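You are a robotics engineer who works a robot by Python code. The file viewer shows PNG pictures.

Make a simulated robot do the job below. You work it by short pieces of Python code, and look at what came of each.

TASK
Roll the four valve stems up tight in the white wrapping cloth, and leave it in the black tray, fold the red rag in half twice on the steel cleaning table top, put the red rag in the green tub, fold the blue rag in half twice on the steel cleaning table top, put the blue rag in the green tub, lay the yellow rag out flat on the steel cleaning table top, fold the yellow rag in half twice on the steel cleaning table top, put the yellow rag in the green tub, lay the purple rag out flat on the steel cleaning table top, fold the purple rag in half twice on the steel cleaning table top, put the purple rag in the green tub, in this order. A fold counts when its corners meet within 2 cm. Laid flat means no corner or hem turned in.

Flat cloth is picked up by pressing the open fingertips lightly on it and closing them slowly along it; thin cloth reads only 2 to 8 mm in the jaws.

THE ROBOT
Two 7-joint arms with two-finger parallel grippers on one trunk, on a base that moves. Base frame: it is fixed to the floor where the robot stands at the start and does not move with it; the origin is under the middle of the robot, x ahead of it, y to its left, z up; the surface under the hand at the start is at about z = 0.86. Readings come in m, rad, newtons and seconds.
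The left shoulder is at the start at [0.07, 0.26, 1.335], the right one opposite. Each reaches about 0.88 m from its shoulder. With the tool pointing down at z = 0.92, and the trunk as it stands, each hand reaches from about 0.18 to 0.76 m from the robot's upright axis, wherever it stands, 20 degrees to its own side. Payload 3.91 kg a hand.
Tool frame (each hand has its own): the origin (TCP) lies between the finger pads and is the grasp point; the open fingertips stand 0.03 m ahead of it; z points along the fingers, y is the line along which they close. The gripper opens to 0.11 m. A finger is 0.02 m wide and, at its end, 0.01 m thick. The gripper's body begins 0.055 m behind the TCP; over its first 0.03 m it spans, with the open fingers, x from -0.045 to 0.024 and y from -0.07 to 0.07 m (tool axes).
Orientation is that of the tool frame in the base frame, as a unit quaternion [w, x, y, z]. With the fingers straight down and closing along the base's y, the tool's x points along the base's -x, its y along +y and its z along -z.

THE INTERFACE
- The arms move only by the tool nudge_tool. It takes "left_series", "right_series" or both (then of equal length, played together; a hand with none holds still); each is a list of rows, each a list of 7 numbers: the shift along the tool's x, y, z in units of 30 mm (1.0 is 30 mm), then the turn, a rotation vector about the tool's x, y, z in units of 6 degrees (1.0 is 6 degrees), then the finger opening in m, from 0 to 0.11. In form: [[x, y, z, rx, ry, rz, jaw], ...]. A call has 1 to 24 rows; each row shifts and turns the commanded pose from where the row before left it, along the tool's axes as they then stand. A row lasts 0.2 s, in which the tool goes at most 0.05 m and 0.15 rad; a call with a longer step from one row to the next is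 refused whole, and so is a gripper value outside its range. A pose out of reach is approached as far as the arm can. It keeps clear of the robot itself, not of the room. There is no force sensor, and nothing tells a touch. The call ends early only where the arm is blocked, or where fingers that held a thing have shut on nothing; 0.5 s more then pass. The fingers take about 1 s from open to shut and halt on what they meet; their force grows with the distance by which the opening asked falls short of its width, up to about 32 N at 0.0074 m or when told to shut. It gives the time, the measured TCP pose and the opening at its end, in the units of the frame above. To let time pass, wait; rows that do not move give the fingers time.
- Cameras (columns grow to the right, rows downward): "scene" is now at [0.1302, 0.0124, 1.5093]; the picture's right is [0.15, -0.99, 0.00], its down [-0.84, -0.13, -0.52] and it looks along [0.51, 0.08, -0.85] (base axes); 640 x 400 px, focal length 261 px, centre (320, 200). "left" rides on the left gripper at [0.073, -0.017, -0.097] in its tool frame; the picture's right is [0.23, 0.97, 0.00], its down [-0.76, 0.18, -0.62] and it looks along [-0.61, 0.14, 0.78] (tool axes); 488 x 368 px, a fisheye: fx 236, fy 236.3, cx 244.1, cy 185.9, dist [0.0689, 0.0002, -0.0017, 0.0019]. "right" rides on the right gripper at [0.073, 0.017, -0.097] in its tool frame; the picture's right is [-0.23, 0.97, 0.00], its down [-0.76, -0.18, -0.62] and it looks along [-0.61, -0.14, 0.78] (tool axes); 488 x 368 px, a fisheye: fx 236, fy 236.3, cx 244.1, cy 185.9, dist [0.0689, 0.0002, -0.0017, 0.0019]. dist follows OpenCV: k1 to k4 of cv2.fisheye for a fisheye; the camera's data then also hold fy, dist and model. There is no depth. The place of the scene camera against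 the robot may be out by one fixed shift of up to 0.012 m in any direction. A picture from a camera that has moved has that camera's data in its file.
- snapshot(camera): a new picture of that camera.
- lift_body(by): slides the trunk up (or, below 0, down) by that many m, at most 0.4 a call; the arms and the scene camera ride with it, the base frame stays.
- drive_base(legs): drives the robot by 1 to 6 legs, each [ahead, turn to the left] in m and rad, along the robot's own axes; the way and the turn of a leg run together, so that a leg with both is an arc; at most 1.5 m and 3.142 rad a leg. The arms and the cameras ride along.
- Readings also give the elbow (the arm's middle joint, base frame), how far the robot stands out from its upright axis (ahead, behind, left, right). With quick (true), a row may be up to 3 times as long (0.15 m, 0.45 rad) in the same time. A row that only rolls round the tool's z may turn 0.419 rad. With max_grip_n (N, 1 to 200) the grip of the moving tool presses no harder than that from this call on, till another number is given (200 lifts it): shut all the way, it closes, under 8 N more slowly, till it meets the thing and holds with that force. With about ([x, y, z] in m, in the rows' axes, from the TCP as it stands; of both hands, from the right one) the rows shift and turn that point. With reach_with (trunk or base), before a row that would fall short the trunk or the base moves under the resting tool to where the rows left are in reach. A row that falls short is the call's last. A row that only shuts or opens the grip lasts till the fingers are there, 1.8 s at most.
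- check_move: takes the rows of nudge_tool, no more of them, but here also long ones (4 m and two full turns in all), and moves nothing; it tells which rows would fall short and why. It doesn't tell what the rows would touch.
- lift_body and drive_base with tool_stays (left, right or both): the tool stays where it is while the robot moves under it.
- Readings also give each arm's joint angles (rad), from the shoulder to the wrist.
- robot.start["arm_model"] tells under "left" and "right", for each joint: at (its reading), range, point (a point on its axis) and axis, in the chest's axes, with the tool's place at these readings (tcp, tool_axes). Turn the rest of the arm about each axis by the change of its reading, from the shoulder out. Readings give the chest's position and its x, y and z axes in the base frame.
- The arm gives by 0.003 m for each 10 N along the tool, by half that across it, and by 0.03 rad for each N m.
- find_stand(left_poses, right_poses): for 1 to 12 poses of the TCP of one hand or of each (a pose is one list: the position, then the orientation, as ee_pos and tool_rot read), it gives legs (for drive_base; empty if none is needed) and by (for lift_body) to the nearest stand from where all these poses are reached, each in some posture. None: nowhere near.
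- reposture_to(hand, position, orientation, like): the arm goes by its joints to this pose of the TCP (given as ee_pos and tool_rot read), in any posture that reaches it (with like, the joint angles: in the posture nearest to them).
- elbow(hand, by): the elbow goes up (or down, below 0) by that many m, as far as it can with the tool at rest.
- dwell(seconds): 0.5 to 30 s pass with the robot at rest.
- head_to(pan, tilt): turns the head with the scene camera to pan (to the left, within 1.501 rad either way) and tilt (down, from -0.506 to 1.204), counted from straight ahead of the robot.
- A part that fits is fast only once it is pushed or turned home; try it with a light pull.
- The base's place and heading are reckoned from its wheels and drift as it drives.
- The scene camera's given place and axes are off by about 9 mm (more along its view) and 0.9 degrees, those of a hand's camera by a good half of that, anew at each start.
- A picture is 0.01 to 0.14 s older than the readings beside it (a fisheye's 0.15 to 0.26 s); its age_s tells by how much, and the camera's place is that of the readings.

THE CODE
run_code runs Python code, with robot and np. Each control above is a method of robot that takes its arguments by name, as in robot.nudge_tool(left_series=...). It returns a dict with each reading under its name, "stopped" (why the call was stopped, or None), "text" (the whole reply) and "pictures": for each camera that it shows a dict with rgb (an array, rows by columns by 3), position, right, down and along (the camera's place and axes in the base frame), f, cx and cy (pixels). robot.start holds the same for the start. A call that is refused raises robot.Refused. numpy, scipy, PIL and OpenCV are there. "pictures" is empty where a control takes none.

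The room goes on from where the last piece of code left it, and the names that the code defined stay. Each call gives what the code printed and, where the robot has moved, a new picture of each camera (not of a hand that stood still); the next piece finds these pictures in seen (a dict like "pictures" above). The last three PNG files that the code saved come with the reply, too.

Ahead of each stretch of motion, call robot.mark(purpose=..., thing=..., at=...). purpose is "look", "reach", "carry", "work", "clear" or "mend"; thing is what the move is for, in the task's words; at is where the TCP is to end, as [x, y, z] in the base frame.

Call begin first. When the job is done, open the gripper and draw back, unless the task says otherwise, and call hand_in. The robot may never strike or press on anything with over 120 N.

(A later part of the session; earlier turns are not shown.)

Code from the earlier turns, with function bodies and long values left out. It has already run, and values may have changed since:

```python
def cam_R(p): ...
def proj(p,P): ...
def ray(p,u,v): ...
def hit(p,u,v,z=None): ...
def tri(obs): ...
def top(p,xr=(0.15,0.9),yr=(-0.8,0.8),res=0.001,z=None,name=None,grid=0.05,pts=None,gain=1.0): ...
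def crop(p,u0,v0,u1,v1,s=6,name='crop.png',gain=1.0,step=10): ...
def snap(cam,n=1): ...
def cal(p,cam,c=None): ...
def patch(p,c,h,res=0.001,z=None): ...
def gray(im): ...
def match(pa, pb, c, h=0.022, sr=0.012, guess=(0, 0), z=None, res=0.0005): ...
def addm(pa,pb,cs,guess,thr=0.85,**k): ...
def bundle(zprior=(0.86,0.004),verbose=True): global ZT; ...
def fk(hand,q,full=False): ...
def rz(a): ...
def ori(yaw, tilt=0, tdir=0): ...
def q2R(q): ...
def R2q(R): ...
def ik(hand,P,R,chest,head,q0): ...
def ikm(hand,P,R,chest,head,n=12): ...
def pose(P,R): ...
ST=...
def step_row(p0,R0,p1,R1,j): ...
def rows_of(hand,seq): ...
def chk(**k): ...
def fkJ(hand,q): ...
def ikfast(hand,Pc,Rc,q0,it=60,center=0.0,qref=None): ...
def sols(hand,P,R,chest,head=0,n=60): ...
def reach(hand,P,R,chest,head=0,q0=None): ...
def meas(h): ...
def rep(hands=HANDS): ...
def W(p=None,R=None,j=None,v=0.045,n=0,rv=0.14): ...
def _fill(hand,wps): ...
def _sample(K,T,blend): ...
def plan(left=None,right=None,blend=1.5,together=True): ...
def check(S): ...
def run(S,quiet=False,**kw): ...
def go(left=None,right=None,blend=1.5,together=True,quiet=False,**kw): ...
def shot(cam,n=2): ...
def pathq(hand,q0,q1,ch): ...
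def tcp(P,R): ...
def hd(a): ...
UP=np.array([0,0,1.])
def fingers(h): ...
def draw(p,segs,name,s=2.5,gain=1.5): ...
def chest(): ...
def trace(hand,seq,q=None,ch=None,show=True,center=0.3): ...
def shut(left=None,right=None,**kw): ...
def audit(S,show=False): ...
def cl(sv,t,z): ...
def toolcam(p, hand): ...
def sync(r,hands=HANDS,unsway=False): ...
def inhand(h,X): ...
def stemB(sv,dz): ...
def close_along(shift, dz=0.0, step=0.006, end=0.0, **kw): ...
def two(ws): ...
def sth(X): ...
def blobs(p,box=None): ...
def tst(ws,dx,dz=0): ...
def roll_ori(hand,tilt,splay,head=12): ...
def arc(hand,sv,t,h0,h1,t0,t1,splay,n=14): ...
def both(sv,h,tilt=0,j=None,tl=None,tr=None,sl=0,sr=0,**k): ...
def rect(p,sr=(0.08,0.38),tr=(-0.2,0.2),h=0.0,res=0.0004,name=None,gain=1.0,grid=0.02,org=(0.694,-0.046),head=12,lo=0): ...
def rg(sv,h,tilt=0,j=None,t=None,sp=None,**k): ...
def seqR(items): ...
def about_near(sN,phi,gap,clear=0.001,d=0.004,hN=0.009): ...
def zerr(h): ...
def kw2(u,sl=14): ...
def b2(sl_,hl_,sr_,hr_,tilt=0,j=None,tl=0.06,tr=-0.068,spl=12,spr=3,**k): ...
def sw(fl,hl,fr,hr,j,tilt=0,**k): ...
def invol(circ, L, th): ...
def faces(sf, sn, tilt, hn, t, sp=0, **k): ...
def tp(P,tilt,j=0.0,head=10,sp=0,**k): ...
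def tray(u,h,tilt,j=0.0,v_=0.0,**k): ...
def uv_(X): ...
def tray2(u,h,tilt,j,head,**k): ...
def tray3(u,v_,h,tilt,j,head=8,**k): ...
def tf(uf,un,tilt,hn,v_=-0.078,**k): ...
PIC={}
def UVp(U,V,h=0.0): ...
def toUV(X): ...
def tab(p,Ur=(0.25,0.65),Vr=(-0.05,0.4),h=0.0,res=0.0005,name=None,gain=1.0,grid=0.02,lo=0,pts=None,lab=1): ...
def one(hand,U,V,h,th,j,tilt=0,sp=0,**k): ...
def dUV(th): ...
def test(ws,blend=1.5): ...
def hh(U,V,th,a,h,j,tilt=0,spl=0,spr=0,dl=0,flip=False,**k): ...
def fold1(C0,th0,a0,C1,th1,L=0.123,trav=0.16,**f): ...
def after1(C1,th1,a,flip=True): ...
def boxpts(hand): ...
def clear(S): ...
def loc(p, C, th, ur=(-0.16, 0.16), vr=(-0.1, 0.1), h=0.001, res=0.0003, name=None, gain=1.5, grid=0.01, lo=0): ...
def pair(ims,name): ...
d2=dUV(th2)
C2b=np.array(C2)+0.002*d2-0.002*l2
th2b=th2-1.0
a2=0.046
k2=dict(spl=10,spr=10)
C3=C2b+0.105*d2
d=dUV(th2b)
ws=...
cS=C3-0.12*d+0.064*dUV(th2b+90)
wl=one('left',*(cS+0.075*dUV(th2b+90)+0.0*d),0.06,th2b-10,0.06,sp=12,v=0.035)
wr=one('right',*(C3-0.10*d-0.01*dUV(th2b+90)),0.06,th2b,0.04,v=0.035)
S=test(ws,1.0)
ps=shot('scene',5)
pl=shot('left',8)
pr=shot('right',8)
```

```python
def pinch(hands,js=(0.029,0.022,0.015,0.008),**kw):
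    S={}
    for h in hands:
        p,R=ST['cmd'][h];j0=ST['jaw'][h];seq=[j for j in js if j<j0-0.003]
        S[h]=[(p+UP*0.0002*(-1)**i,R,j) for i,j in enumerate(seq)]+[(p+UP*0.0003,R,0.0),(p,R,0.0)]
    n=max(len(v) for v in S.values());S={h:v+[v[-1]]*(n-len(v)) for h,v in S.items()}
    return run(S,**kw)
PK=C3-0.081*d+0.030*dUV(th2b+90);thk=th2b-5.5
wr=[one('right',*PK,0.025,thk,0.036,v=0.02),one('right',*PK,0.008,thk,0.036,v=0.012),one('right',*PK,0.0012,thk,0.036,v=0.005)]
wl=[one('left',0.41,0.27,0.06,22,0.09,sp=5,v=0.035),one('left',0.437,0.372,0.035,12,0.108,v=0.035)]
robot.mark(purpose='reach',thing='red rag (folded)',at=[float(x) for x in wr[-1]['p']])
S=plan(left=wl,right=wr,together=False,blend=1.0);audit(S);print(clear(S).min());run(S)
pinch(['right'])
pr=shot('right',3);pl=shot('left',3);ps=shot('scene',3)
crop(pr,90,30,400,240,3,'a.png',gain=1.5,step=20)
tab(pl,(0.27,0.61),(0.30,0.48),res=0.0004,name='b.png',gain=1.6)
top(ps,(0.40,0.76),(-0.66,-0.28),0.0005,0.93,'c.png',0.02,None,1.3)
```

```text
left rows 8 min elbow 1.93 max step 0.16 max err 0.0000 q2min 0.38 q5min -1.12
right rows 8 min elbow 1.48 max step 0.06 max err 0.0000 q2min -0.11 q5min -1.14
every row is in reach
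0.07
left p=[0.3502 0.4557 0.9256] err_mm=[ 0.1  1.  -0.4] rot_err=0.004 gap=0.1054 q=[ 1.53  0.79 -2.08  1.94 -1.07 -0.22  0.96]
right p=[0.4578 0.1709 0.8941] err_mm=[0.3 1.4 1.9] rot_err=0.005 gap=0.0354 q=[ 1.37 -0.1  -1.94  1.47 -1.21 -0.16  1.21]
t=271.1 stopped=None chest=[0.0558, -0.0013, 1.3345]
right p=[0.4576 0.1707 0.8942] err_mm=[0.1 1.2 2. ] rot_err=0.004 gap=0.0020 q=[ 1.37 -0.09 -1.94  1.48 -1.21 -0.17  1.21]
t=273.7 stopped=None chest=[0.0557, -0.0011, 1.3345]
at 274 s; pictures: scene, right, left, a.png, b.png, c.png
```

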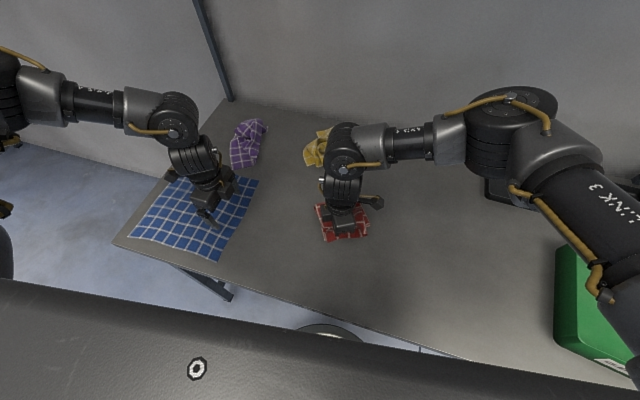

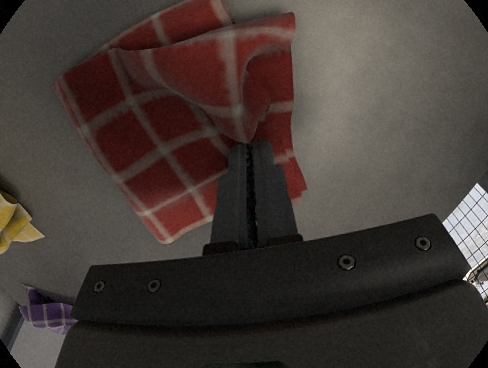

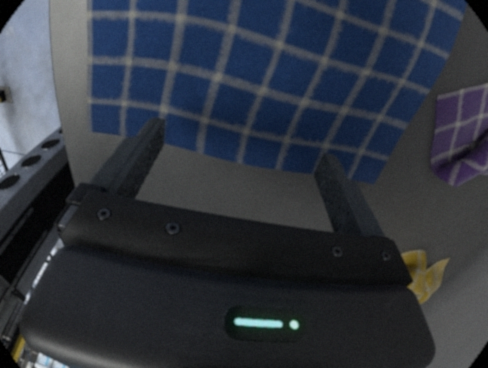

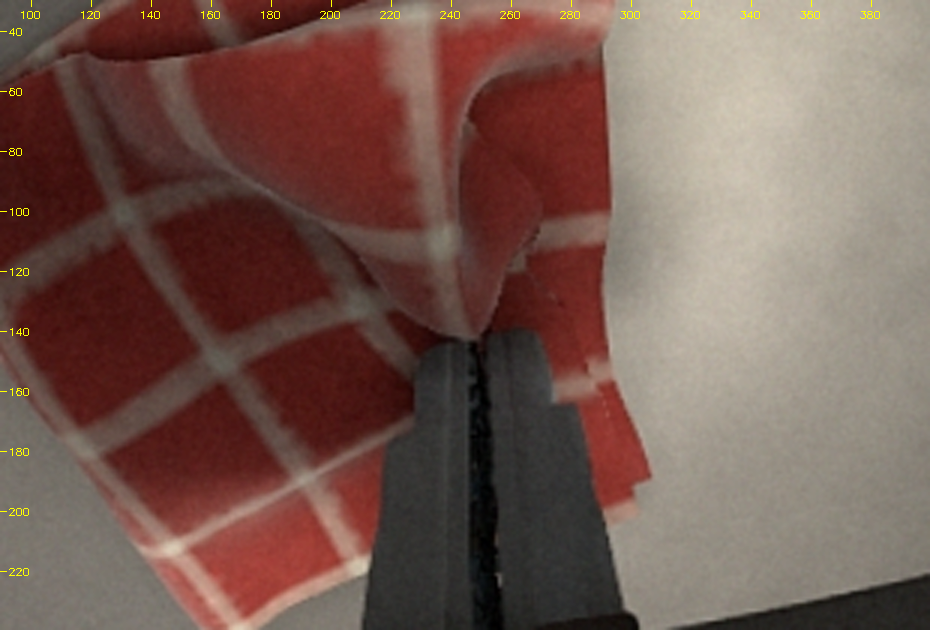

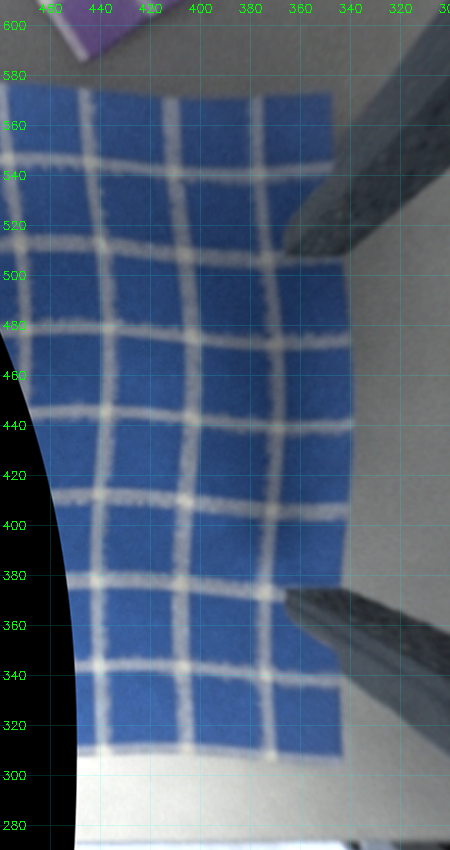

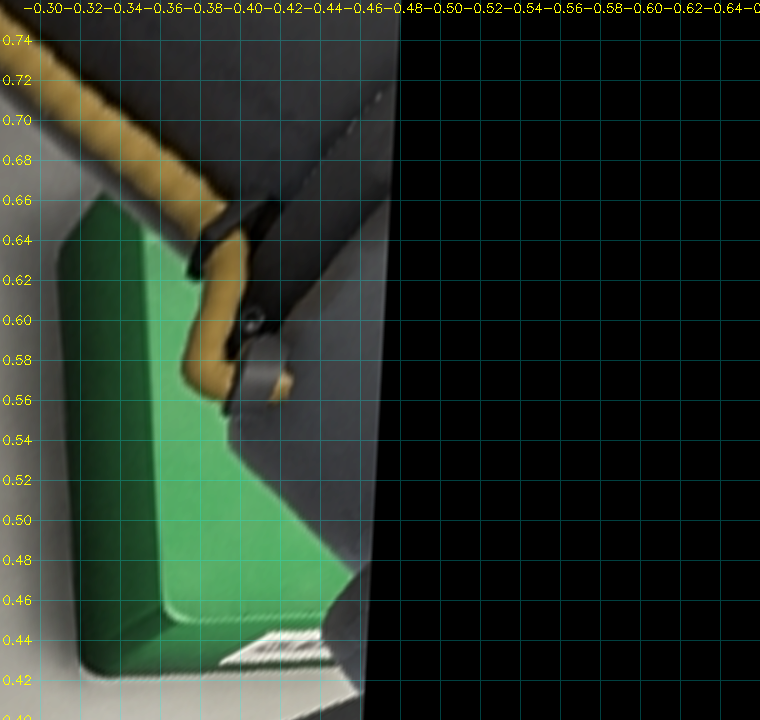

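```python
import inspect
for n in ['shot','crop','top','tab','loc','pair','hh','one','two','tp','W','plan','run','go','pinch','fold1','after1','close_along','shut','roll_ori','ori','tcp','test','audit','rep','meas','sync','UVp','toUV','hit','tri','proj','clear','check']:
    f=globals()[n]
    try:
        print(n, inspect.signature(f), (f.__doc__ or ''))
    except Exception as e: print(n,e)
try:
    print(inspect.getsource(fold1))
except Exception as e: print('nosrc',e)
print(ST)
print(C3,th2b,PK,thk)
rep()
```

```text
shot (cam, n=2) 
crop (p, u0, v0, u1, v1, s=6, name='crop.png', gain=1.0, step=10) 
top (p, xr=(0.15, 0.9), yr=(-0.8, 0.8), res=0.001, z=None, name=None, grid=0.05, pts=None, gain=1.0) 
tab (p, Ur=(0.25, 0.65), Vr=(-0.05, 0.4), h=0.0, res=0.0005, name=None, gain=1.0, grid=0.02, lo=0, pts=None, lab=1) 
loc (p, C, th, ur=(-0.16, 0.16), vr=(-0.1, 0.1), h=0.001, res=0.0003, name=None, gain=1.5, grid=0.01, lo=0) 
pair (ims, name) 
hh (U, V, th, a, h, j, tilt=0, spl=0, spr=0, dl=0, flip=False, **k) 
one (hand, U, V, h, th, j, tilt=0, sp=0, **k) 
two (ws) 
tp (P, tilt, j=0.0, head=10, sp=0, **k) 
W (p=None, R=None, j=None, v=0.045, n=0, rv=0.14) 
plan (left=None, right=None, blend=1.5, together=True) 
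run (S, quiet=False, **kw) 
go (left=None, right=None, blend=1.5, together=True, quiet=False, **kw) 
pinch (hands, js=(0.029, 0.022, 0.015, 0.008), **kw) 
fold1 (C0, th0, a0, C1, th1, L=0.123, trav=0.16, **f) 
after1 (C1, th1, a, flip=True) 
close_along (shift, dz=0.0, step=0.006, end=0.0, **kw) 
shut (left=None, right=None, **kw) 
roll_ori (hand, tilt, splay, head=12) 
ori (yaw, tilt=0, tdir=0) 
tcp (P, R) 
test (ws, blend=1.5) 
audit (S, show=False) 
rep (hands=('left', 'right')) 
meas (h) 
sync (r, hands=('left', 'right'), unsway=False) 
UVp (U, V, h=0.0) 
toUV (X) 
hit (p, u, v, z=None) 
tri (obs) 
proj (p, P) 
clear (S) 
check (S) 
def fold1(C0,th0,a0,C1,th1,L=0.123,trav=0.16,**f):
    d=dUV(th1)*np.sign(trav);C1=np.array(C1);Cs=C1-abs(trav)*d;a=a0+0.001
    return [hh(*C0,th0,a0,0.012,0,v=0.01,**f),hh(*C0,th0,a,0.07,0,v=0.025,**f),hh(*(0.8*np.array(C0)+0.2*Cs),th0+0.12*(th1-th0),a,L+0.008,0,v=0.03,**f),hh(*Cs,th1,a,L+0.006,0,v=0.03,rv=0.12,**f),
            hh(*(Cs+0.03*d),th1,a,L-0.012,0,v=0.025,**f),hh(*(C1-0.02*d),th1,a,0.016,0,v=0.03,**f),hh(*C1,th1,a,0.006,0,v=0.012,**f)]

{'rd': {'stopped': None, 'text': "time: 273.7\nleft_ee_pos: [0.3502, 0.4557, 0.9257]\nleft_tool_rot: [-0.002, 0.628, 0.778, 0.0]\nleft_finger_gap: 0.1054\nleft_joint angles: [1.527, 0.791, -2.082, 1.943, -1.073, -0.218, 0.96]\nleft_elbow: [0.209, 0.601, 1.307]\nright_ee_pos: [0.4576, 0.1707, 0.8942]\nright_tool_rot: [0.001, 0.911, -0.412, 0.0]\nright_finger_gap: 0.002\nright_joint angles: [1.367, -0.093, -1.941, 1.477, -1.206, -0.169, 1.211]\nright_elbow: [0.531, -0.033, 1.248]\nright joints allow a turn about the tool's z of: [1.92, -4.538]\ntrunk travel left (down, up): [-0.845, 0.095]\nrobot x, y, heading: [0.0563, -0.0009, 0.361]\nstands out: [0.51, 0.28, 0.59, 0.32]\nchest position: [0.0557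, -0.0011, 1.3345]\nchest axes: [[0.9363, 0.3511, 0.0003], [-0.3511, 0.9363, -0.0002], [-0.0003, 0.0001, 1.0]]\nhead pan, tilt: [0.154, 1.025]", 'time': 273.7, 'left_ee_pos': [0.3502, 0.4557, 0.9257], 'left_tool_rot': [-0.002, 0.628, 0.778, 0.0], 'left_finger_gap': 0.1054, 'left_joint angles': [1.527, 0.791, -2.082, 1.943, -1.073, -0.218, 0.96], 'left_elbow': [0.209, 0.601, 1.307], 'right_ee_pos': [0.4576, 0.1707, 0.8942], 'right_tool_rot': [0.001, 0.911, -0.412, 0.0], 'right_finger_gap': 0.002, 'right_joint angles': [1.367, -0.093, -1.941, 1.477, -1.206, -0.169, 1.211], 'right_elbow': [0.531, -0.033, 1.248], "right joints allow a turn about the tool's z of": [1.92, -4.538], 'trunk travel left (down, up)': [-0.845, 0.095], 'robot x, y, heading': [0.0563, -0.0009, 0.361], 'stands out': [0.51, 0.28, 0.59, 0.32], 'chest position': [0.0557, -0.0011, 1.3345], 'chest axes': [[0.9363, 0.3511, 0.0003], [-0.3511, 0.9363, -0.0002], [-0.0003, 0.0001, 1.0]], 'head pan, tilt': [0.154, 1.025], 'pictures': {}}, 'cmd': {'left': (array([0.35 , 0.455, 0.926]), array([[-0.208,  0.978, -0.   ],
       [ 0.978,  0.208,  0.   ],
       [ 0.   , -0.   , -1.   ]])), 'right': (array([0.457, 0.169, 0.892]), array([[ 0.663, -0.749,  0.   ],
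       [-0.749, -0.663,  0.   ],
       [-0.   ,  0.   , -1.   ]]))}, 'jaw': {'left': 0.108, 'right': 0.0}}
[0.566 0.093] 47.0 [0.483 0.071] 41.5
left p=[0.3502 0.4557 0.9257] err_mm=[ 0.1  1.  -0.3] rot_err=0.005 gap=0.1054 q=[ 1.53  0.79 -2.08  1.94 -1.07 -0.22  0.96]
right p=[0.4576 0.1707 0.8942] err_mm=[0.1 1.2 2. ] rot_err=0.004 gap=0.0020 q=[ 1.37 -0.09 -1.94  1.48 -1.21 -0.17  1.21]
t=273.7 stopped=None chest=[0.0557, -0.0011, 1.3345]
at 274 s; pictures: none, as the robot has not moved
```

```python
ps=shot('scene');pr=shot('right');pl=shot('left')
from PIL import Image
Image.fromarray(ps['rgb']).resize((1280,800),Image.LANCZOS).save('a.png')
Image.fromarray(pr['rgb']).resize((976,736),Image.LANCZOS).save('b.png')
Image.fromarray(pl['rgb']).resize((976,736),Image.LANCZOS).save('c.png')
```

```text
at 274 s; pictures: a.png, b.png, c.png
```

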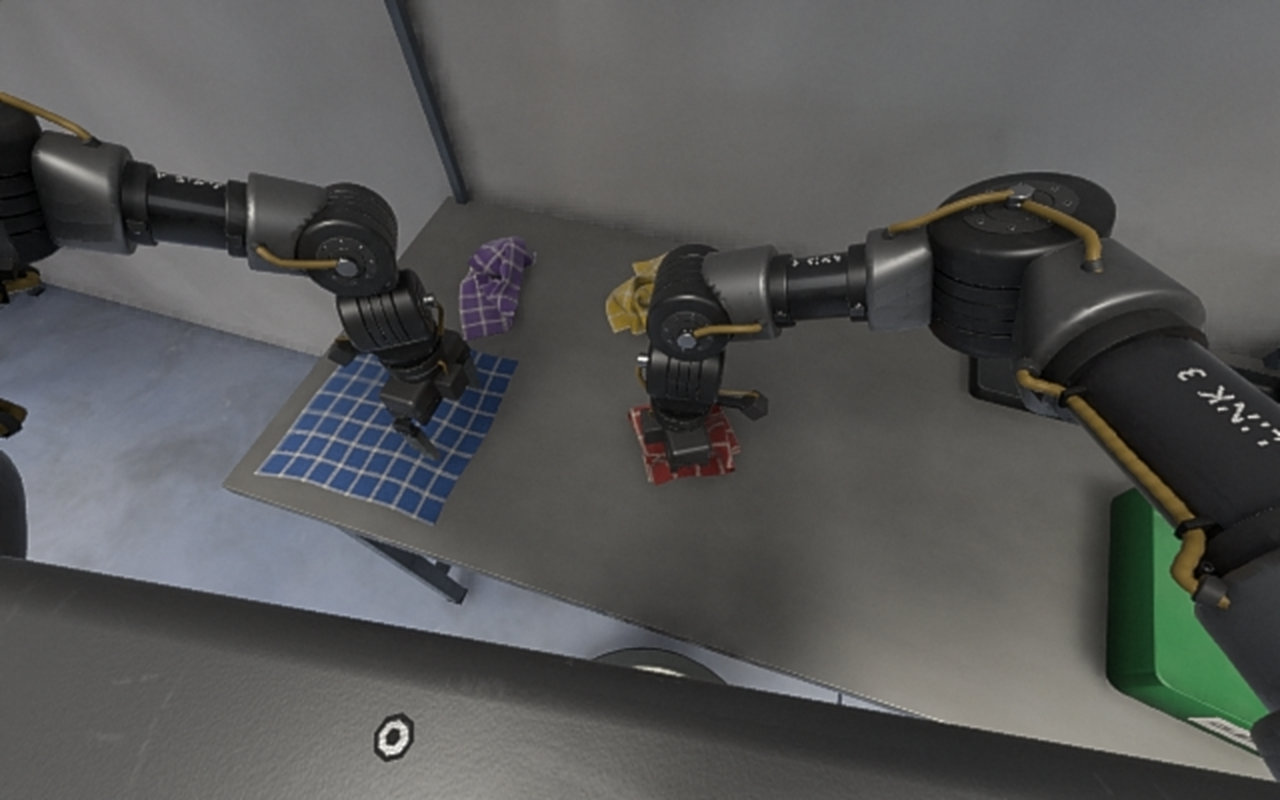

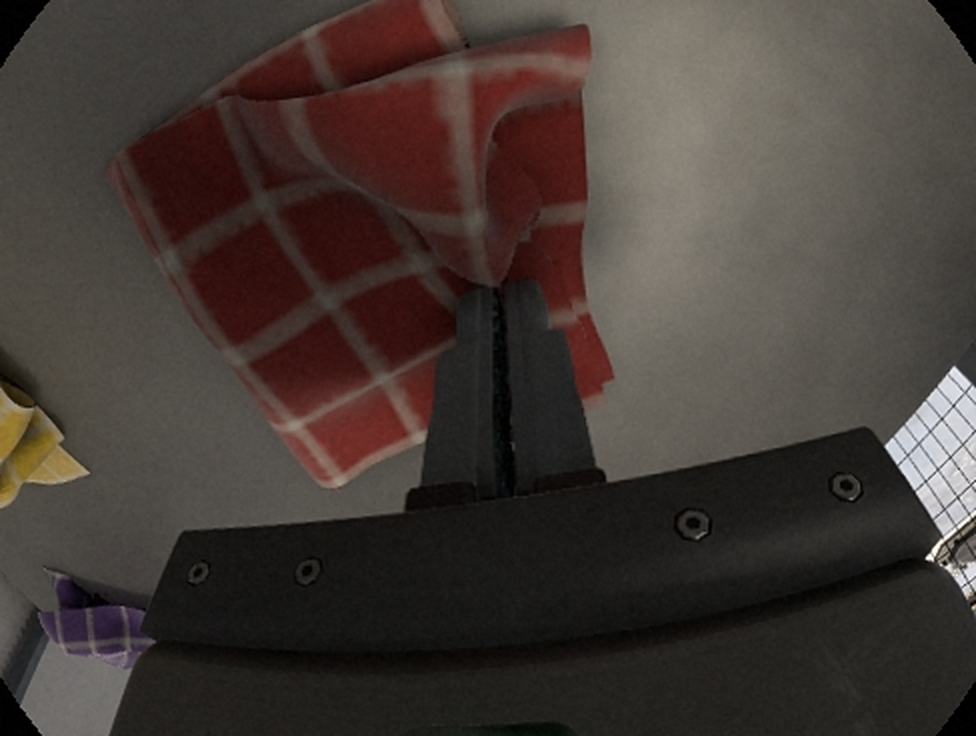

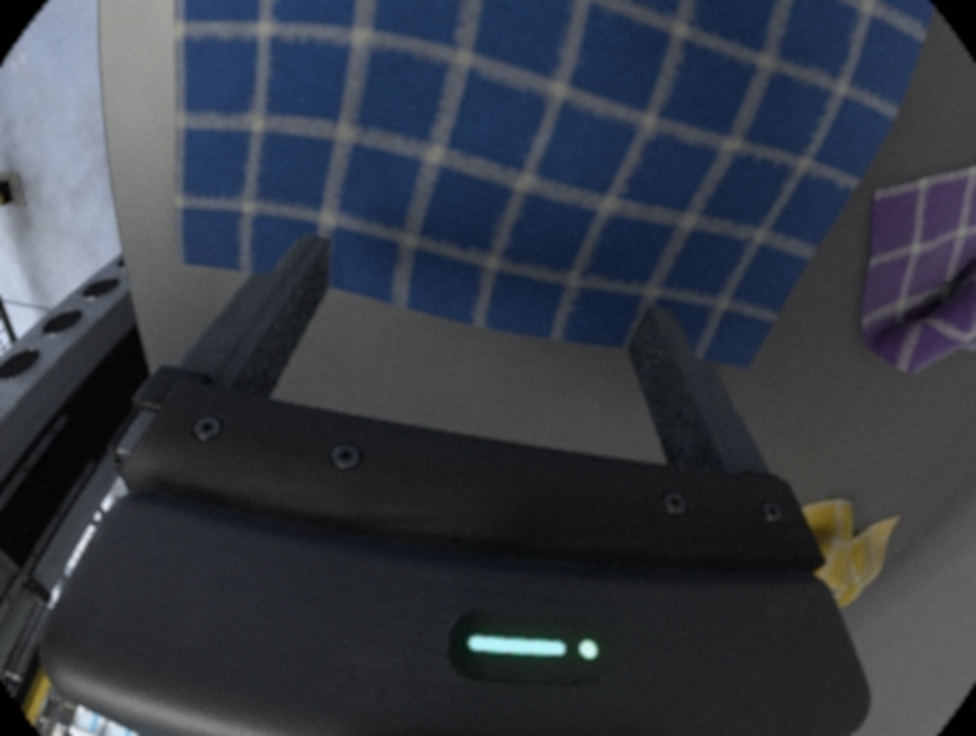

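```python
a=loc(pr,C3,th2b,ur=(-0.17,0.06),vr=(-0.11,0.12),res=0.0003,gain=1.8)
b=loc(ps,C3,th2b,ur=(-0.17,0.06),vr=(-0.11,0.12),res=0.0003,gain=1.8)
pair([a,b],'a.png')
crop(pr,40,0,340,260,s=4,name='b.png',gain=1.8,step=20)
crop(pl,260,200,488,368,s=5,name='c.png',gain=1.5,step=20)
print([k for k in PIC.keys()])
P=PK-C3;print(P@dUV(th2b),P@dUV(th2b+90))
```

```text
['s0', 'l0']
-0.08100000000000002 0.030000000000000023
at 274 s; pictures: a.png, b.png, c.png
```

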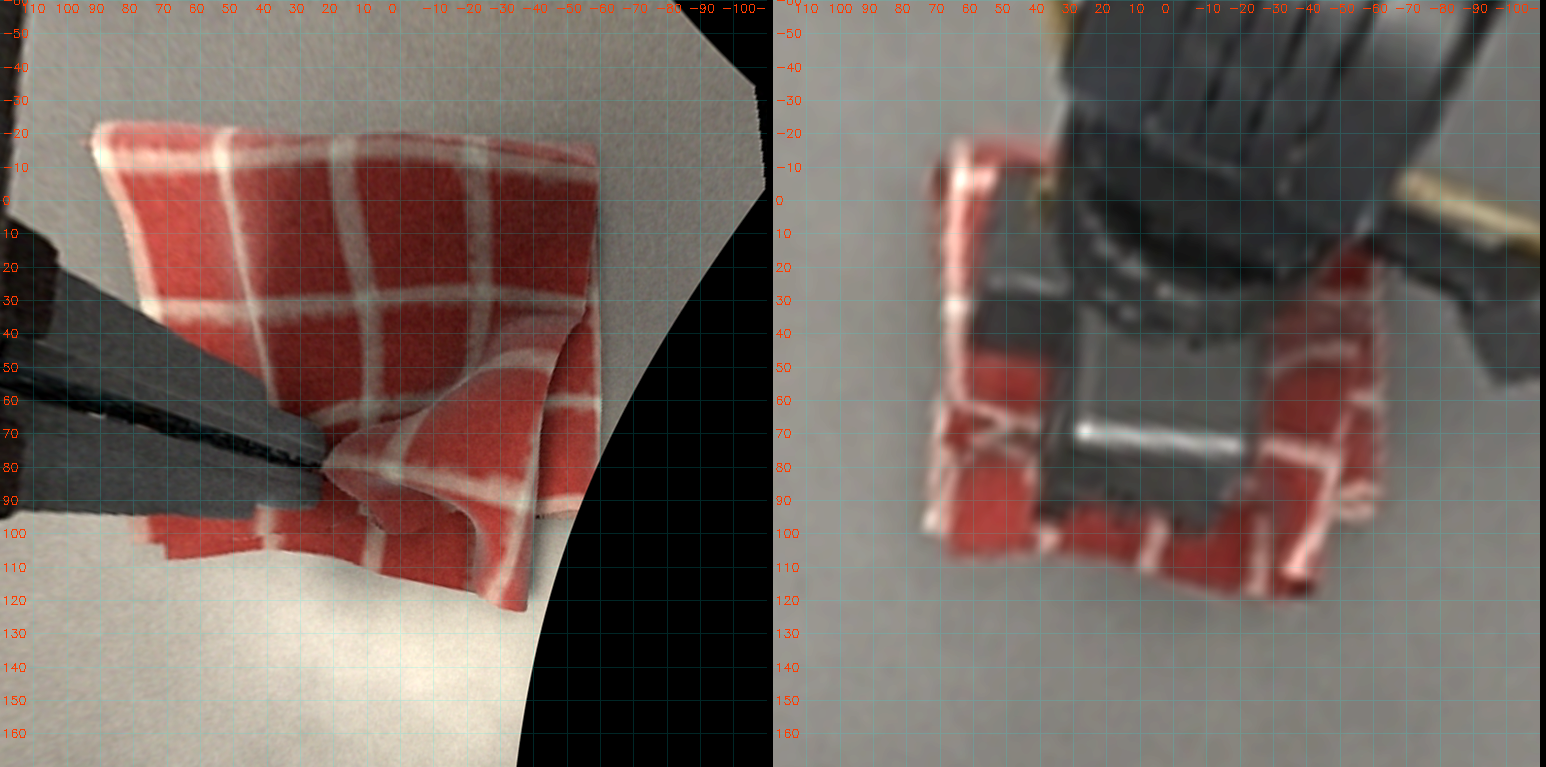

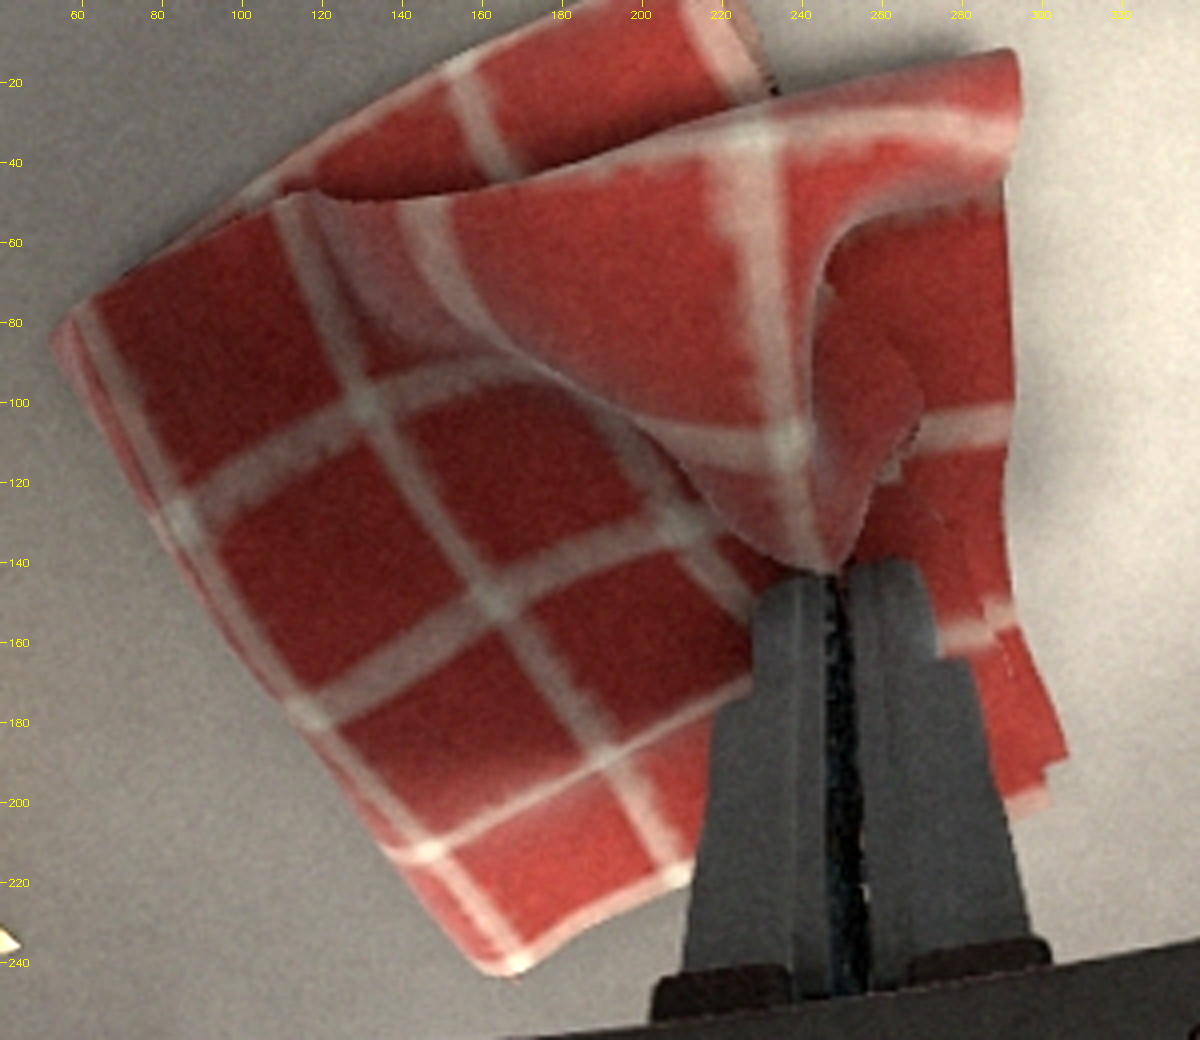

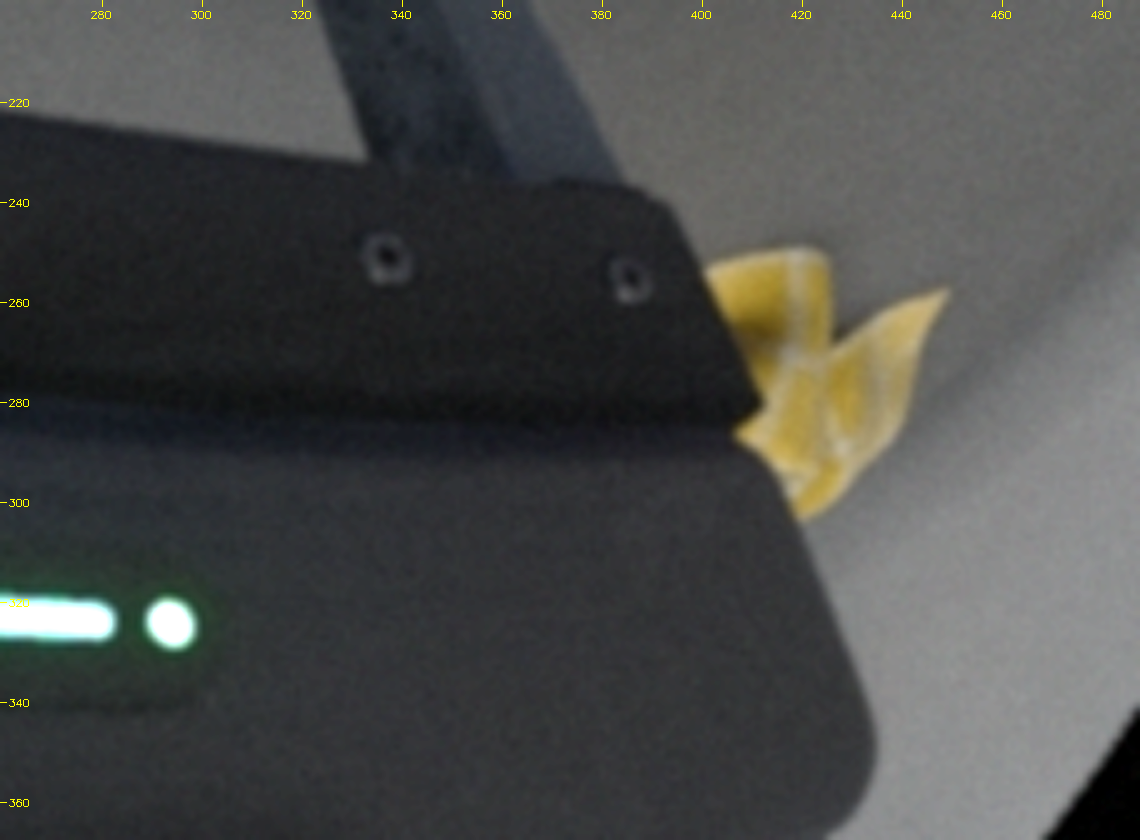

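```python
p,R=ST['cmd']['right']
robot.mark(purpose='mend',thing='red rag',at=[float(x) for x in p])
S={'right':[(p+UP*0.0002*(-1)**i,R,j) for i,j in enumerate((0.008,0.014,0.020,0.026,0.030,0.030,0.030))]}
run(S)
pr=shot('right');ps=shot('scene')
a=loc(pr,C3,th2b,ur=(-0.17,0.06),vr=(-0.11,0.12),res=0.0003,gain=1.8)
b=loc(ps,C3,th2b,ur=(-0.17,0.06),vr=(-0.11,0.12),res=0.0003,gain=1.8)
pair([a,b],'a.png')
crop(pr,40,0,340,260,s=4,name='b.png',gain=1.8,step=20)
```

```text
right p=[0.4577 0.1709 0.8941] err_mm=[0.2 1.4 1.7] rot_err=0.005 gap=0.0299 q=[ 1.37 -0.09 -1.94  1.48 -1.21 -0.17  1.21]
t=281.3 stopped=None chest=[0.0559, -0.0011, 1.3345]
at 281 s; pictures: scene, right, a.png, b.png
```

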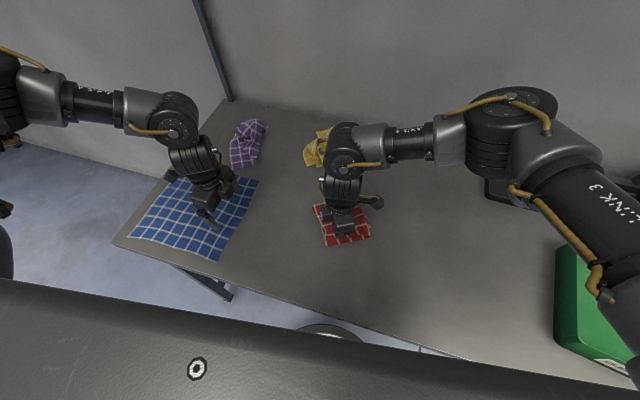

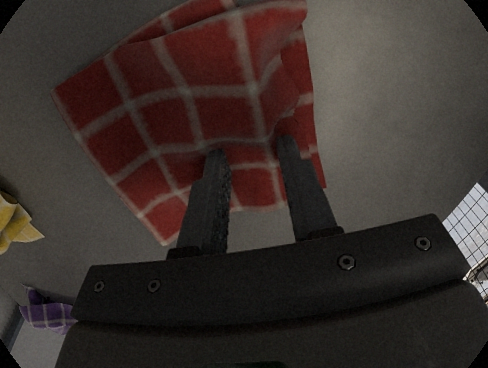

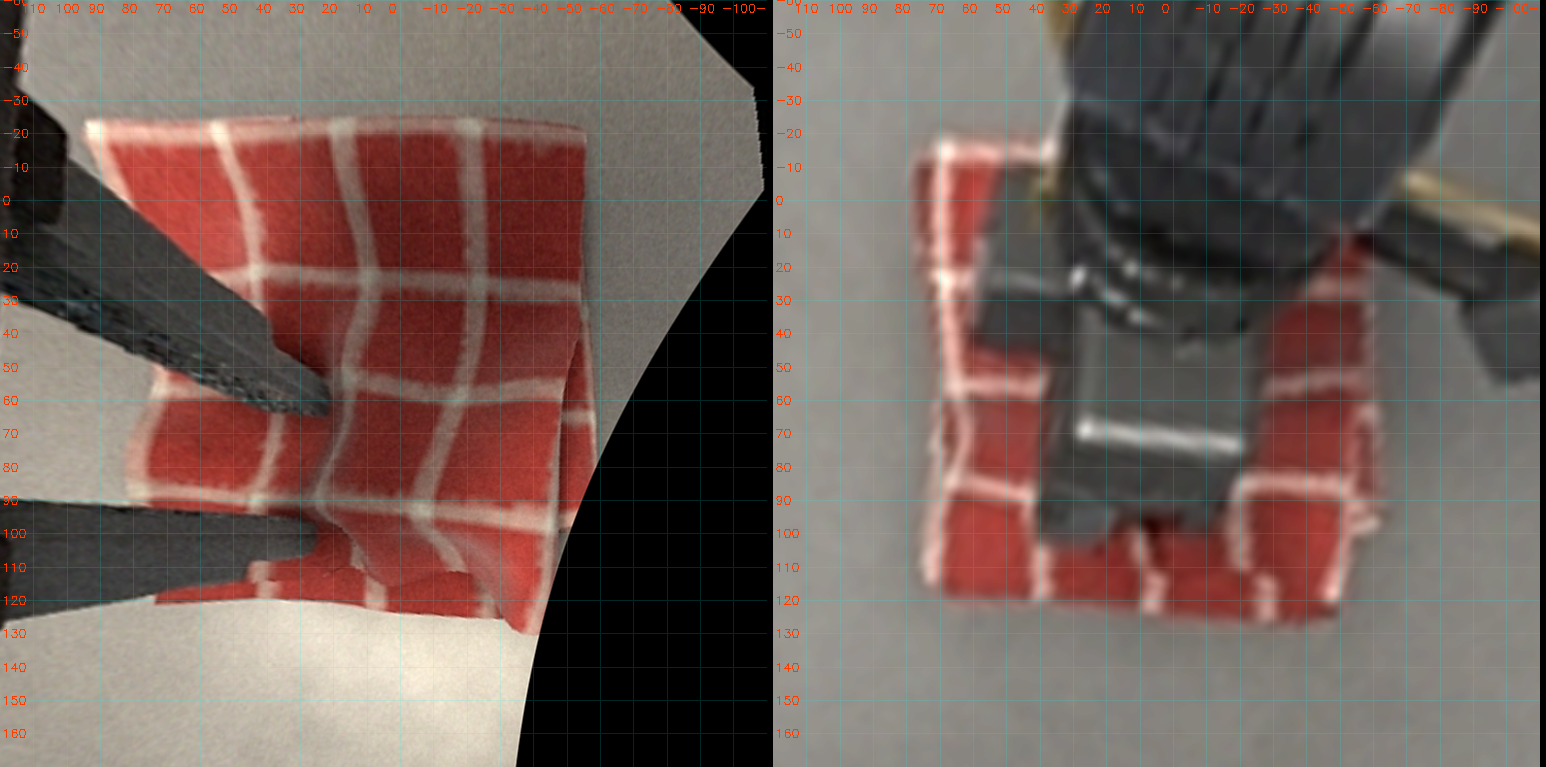

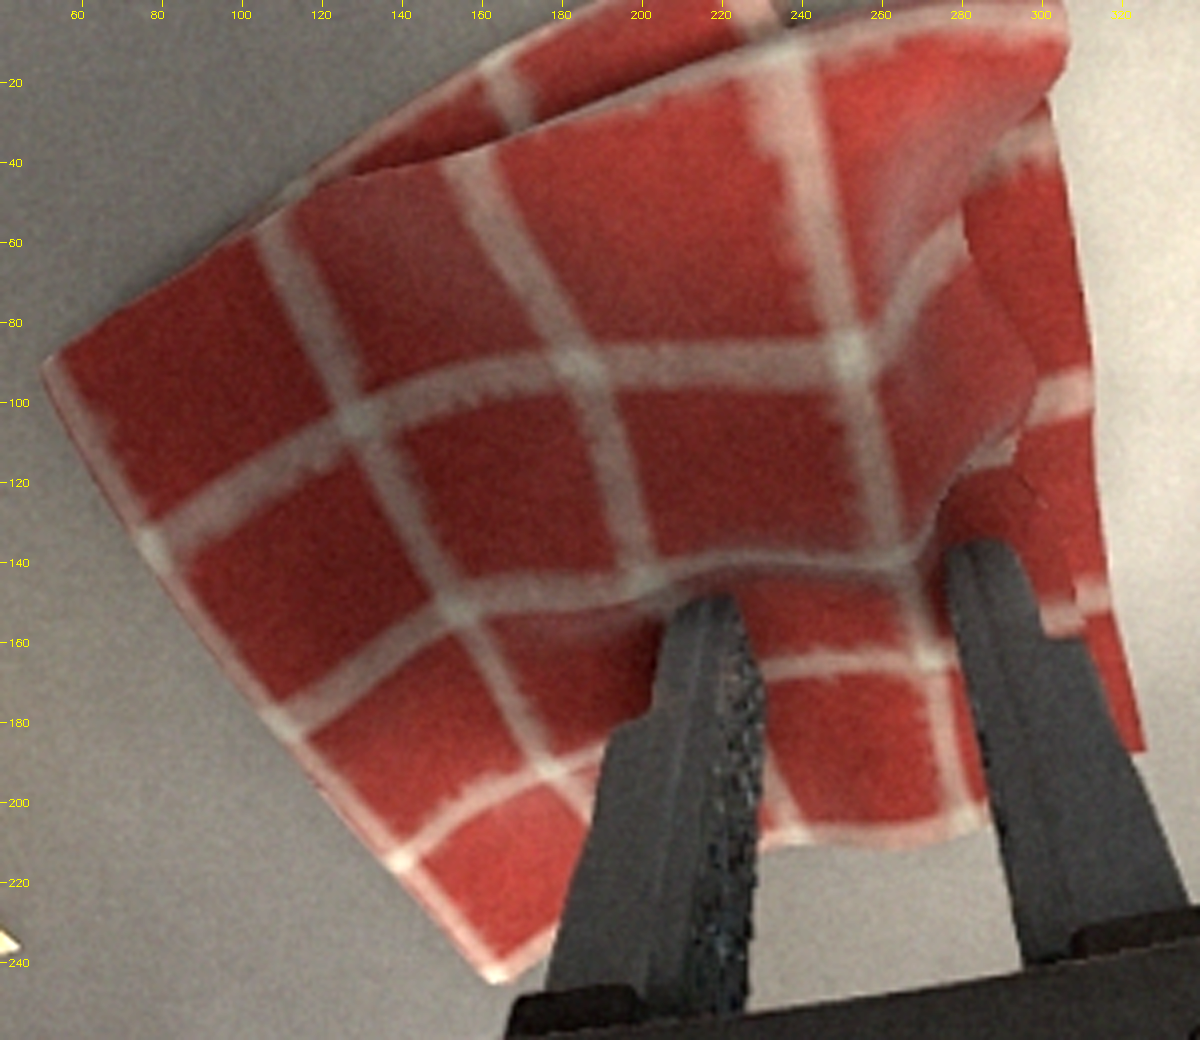

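```python
f_=dUV(th2b);l_=dUV(th2b+90)
PR=C3+0.010*f_+0.012*l_;thr=46.0
robot.mark(purpose='reach',thing='red rag',at=[float(x) for x in UVp(*PR,0.06)])
ws=[one('right',*PK,0.032,thk,0.030,v=0.02),one('right',*(0.5*PK+0.5*PR),0.042,44,0.030,v=0.03),one('right',*PR,0.030,thr,0.032,v=0.025)]
S=plan(right=ws);audit(S);print(clear(S).min())
run(S)
pr=shot('right');ps=shot('scene')
a=loc(pr,C3,th2b,ur=(-0.17,0.06),vr=(-0.11,0.12),res=0.0003,gain=1.8)
b=loc(ps,C3,th2b,ur=(-0.17,0.06),vr=(-0.11,0.12),res=0.0003,gain=1.8)
pair([a,b],'a.png')
crop(pr,180,0,480,260,s=4,name='b.png',gain=1.8,step=20)
def toloc(X,C,th):
    x=toUV(X);d=x[:2]-np.array(C);return np.array([d@dUV(th),d@dUV(th+90),x[2]])
print(toloc(pr['position'],C3,th2b),toloc(ps['position'],C3,th2b))
```

```text
right rows 7 min elbow 1.07 max step 0.13 max err 0.0000 q2min -0.22 q5min -1.15
every row is in reach
0.169
right p=[0.5327 0.2245 0.9216] err_mm=[-0.   0.7  0.6] rot_err=0.002 gap=0.0303 q=[ 1.44 -0.22 -1.99  1.06 -1.18  0.08  0.87]
t=283.2 stopped=None chest=[0.0561, -0.001, 1.3347]
[-0.003 -0.06   0.152] [-0.358  0.163  0.651]
at 283 s; pictures: scene, right, a.png, b.png
```

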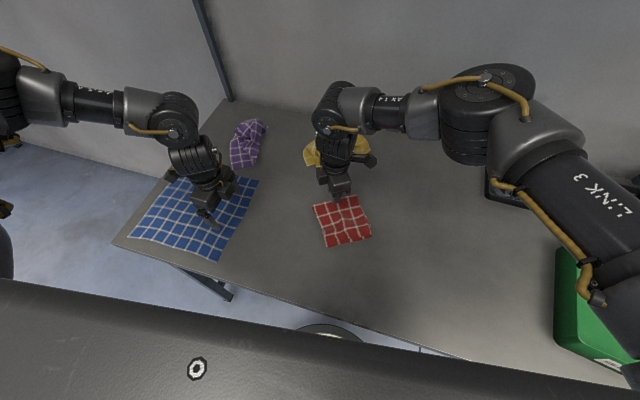

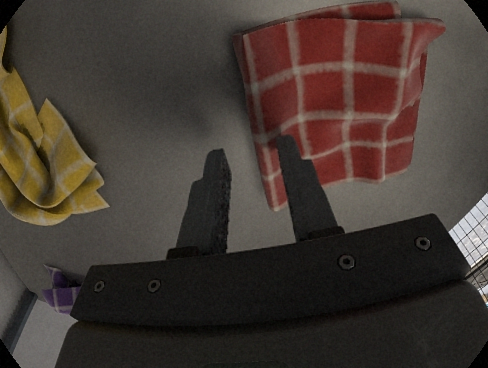

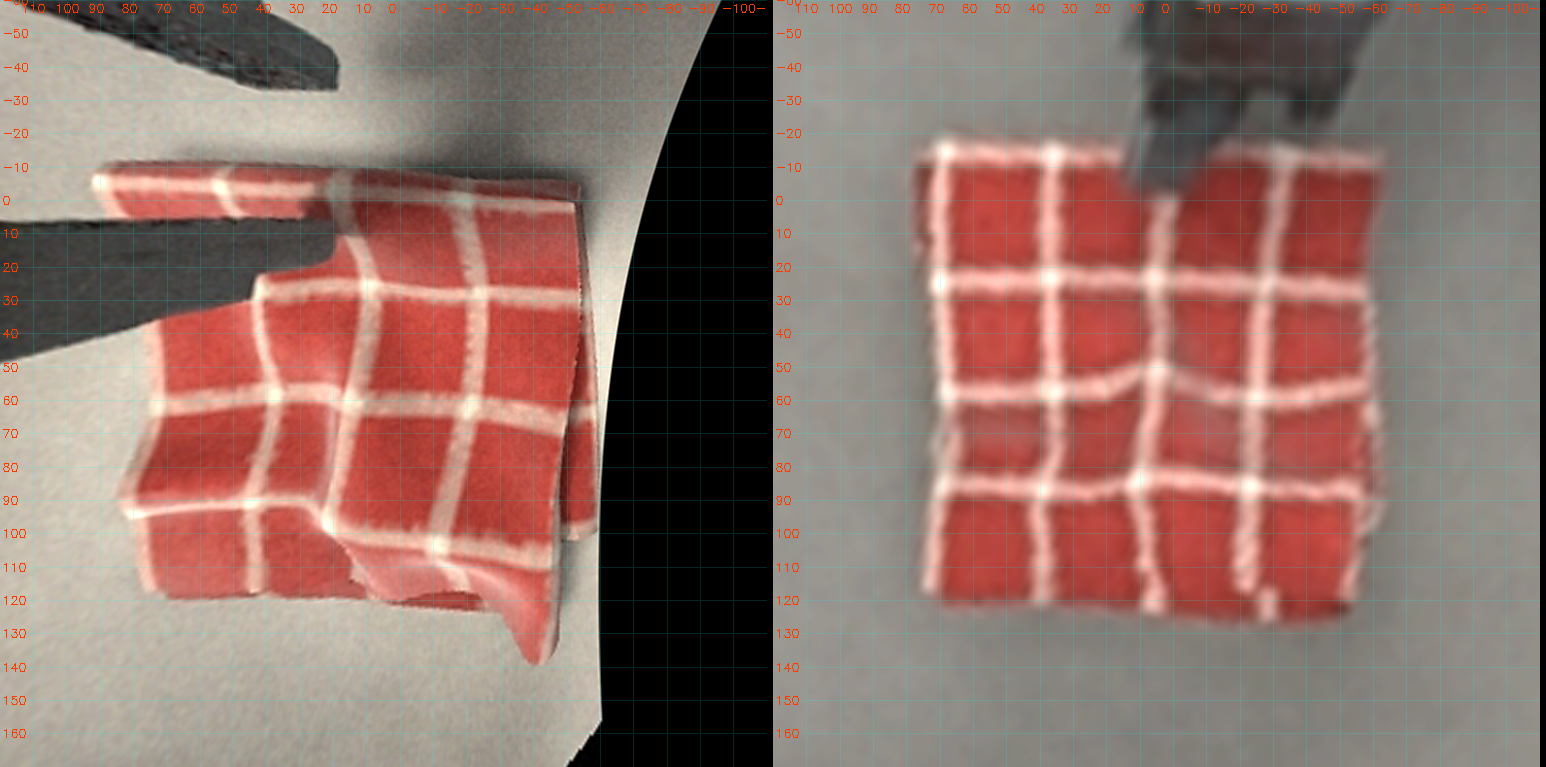

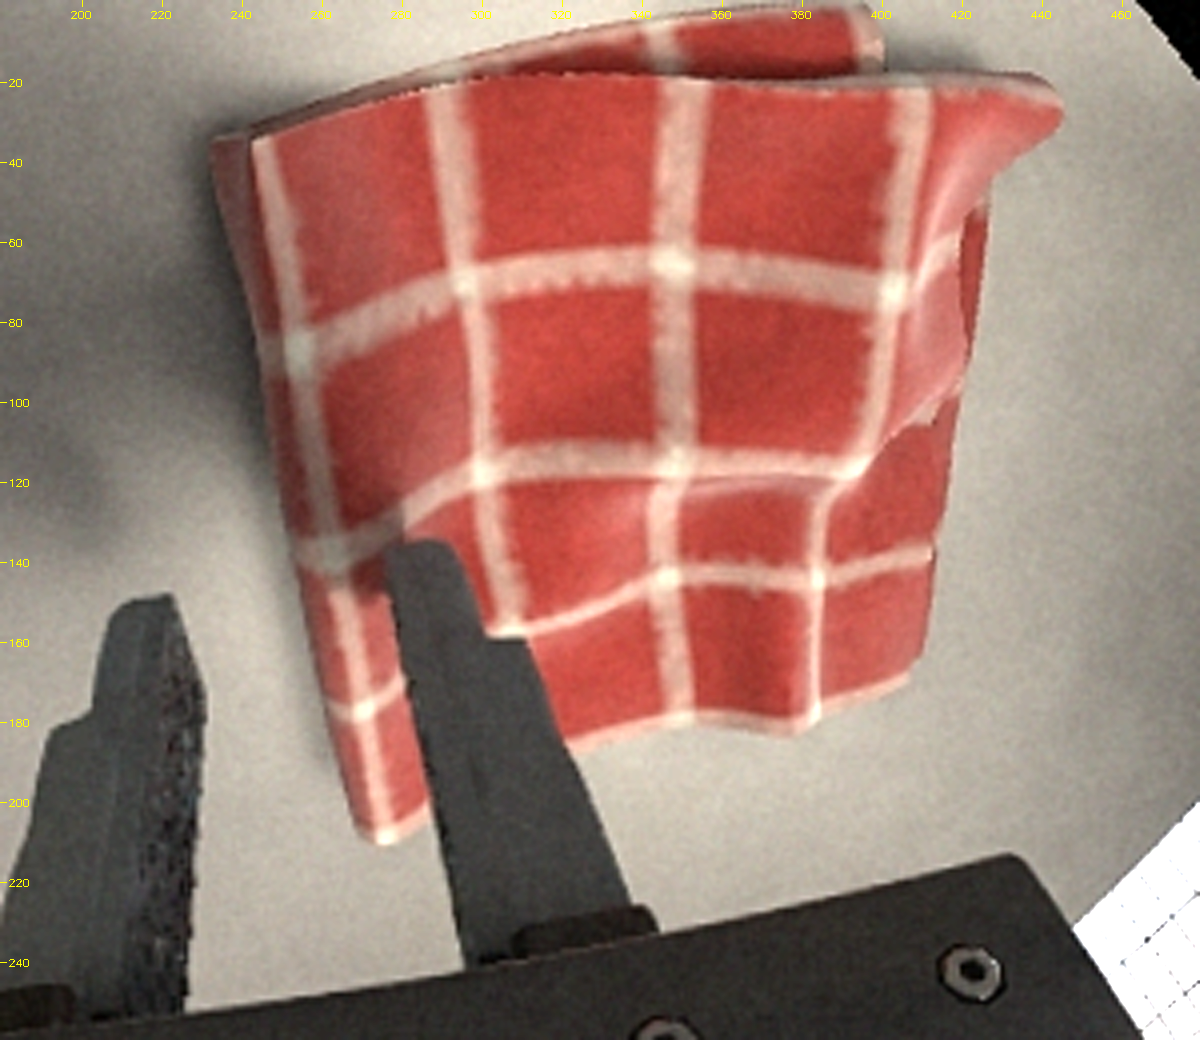

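```python
PR=C3+(-0.001)*f_+0.012*l_;thr=44.5
robot.mark(purpose='reach',thing='red rag',at=[float(x) for x in UVp(*PR,0.031)])
ws=[one('right',*PR,0.020,thr,0.032,v=0.015),one('right',*PR,0.001,thr,0.032,v=0.008)]
S=plan(right=ws);audit(S)
run(S)
pr0=shot('right')
pinch(['right'],js=(0.026,0.020,0.014,0.008))
pr=shot('right');ps=shot('scene')
a=loc(pr,C3,th2b,ur=(-0.17,0.06),vr=(-0.11,0.12),res=0.0003,gain=1.8)
b=loc(ps,C3,th2b,ur=(-0.17,0.06),vr=(-0.11,0.12),res=0.0003,gain=1.8)
pair([a,b],'a.png')
crop(pr,180,0,480,260,s=4,name='b.png',gain=1.8,step=20)
crop(pr0,180,0,480,260,s=4,name='c.png',gain=1.8,step=20)
```

```text
right rows 5 min elbow 1.05 max step 0.03 max err 0.0000 q2min -0.21 q5min -1.16
every row is in reach
right p=[0.5257 0.2169 0.8934] err_mm=[0.5 1.2 1.4] rot_err=0.003 gap=0.0303 q=[ 1.39 -0.21 -2.    1.05 -1.14  0.03  0.89]
t=284.5 stopped=None chest=[0.056, -0.001, 1.3348]
right p=[0.5254 0.2173 0.8957] err_mm=[0.2 1.6 3.7] rot_err=0.006 gap=0.0075 q=[ 1.39 -0.2  -2.    1.06 -1.14  0.03  0.89]
t=291.4 stopped=None chest=[0.0555, -0.0011, 1.3347]
at 291 s; pictures: scene, right, a.png, b.png, c.png
```

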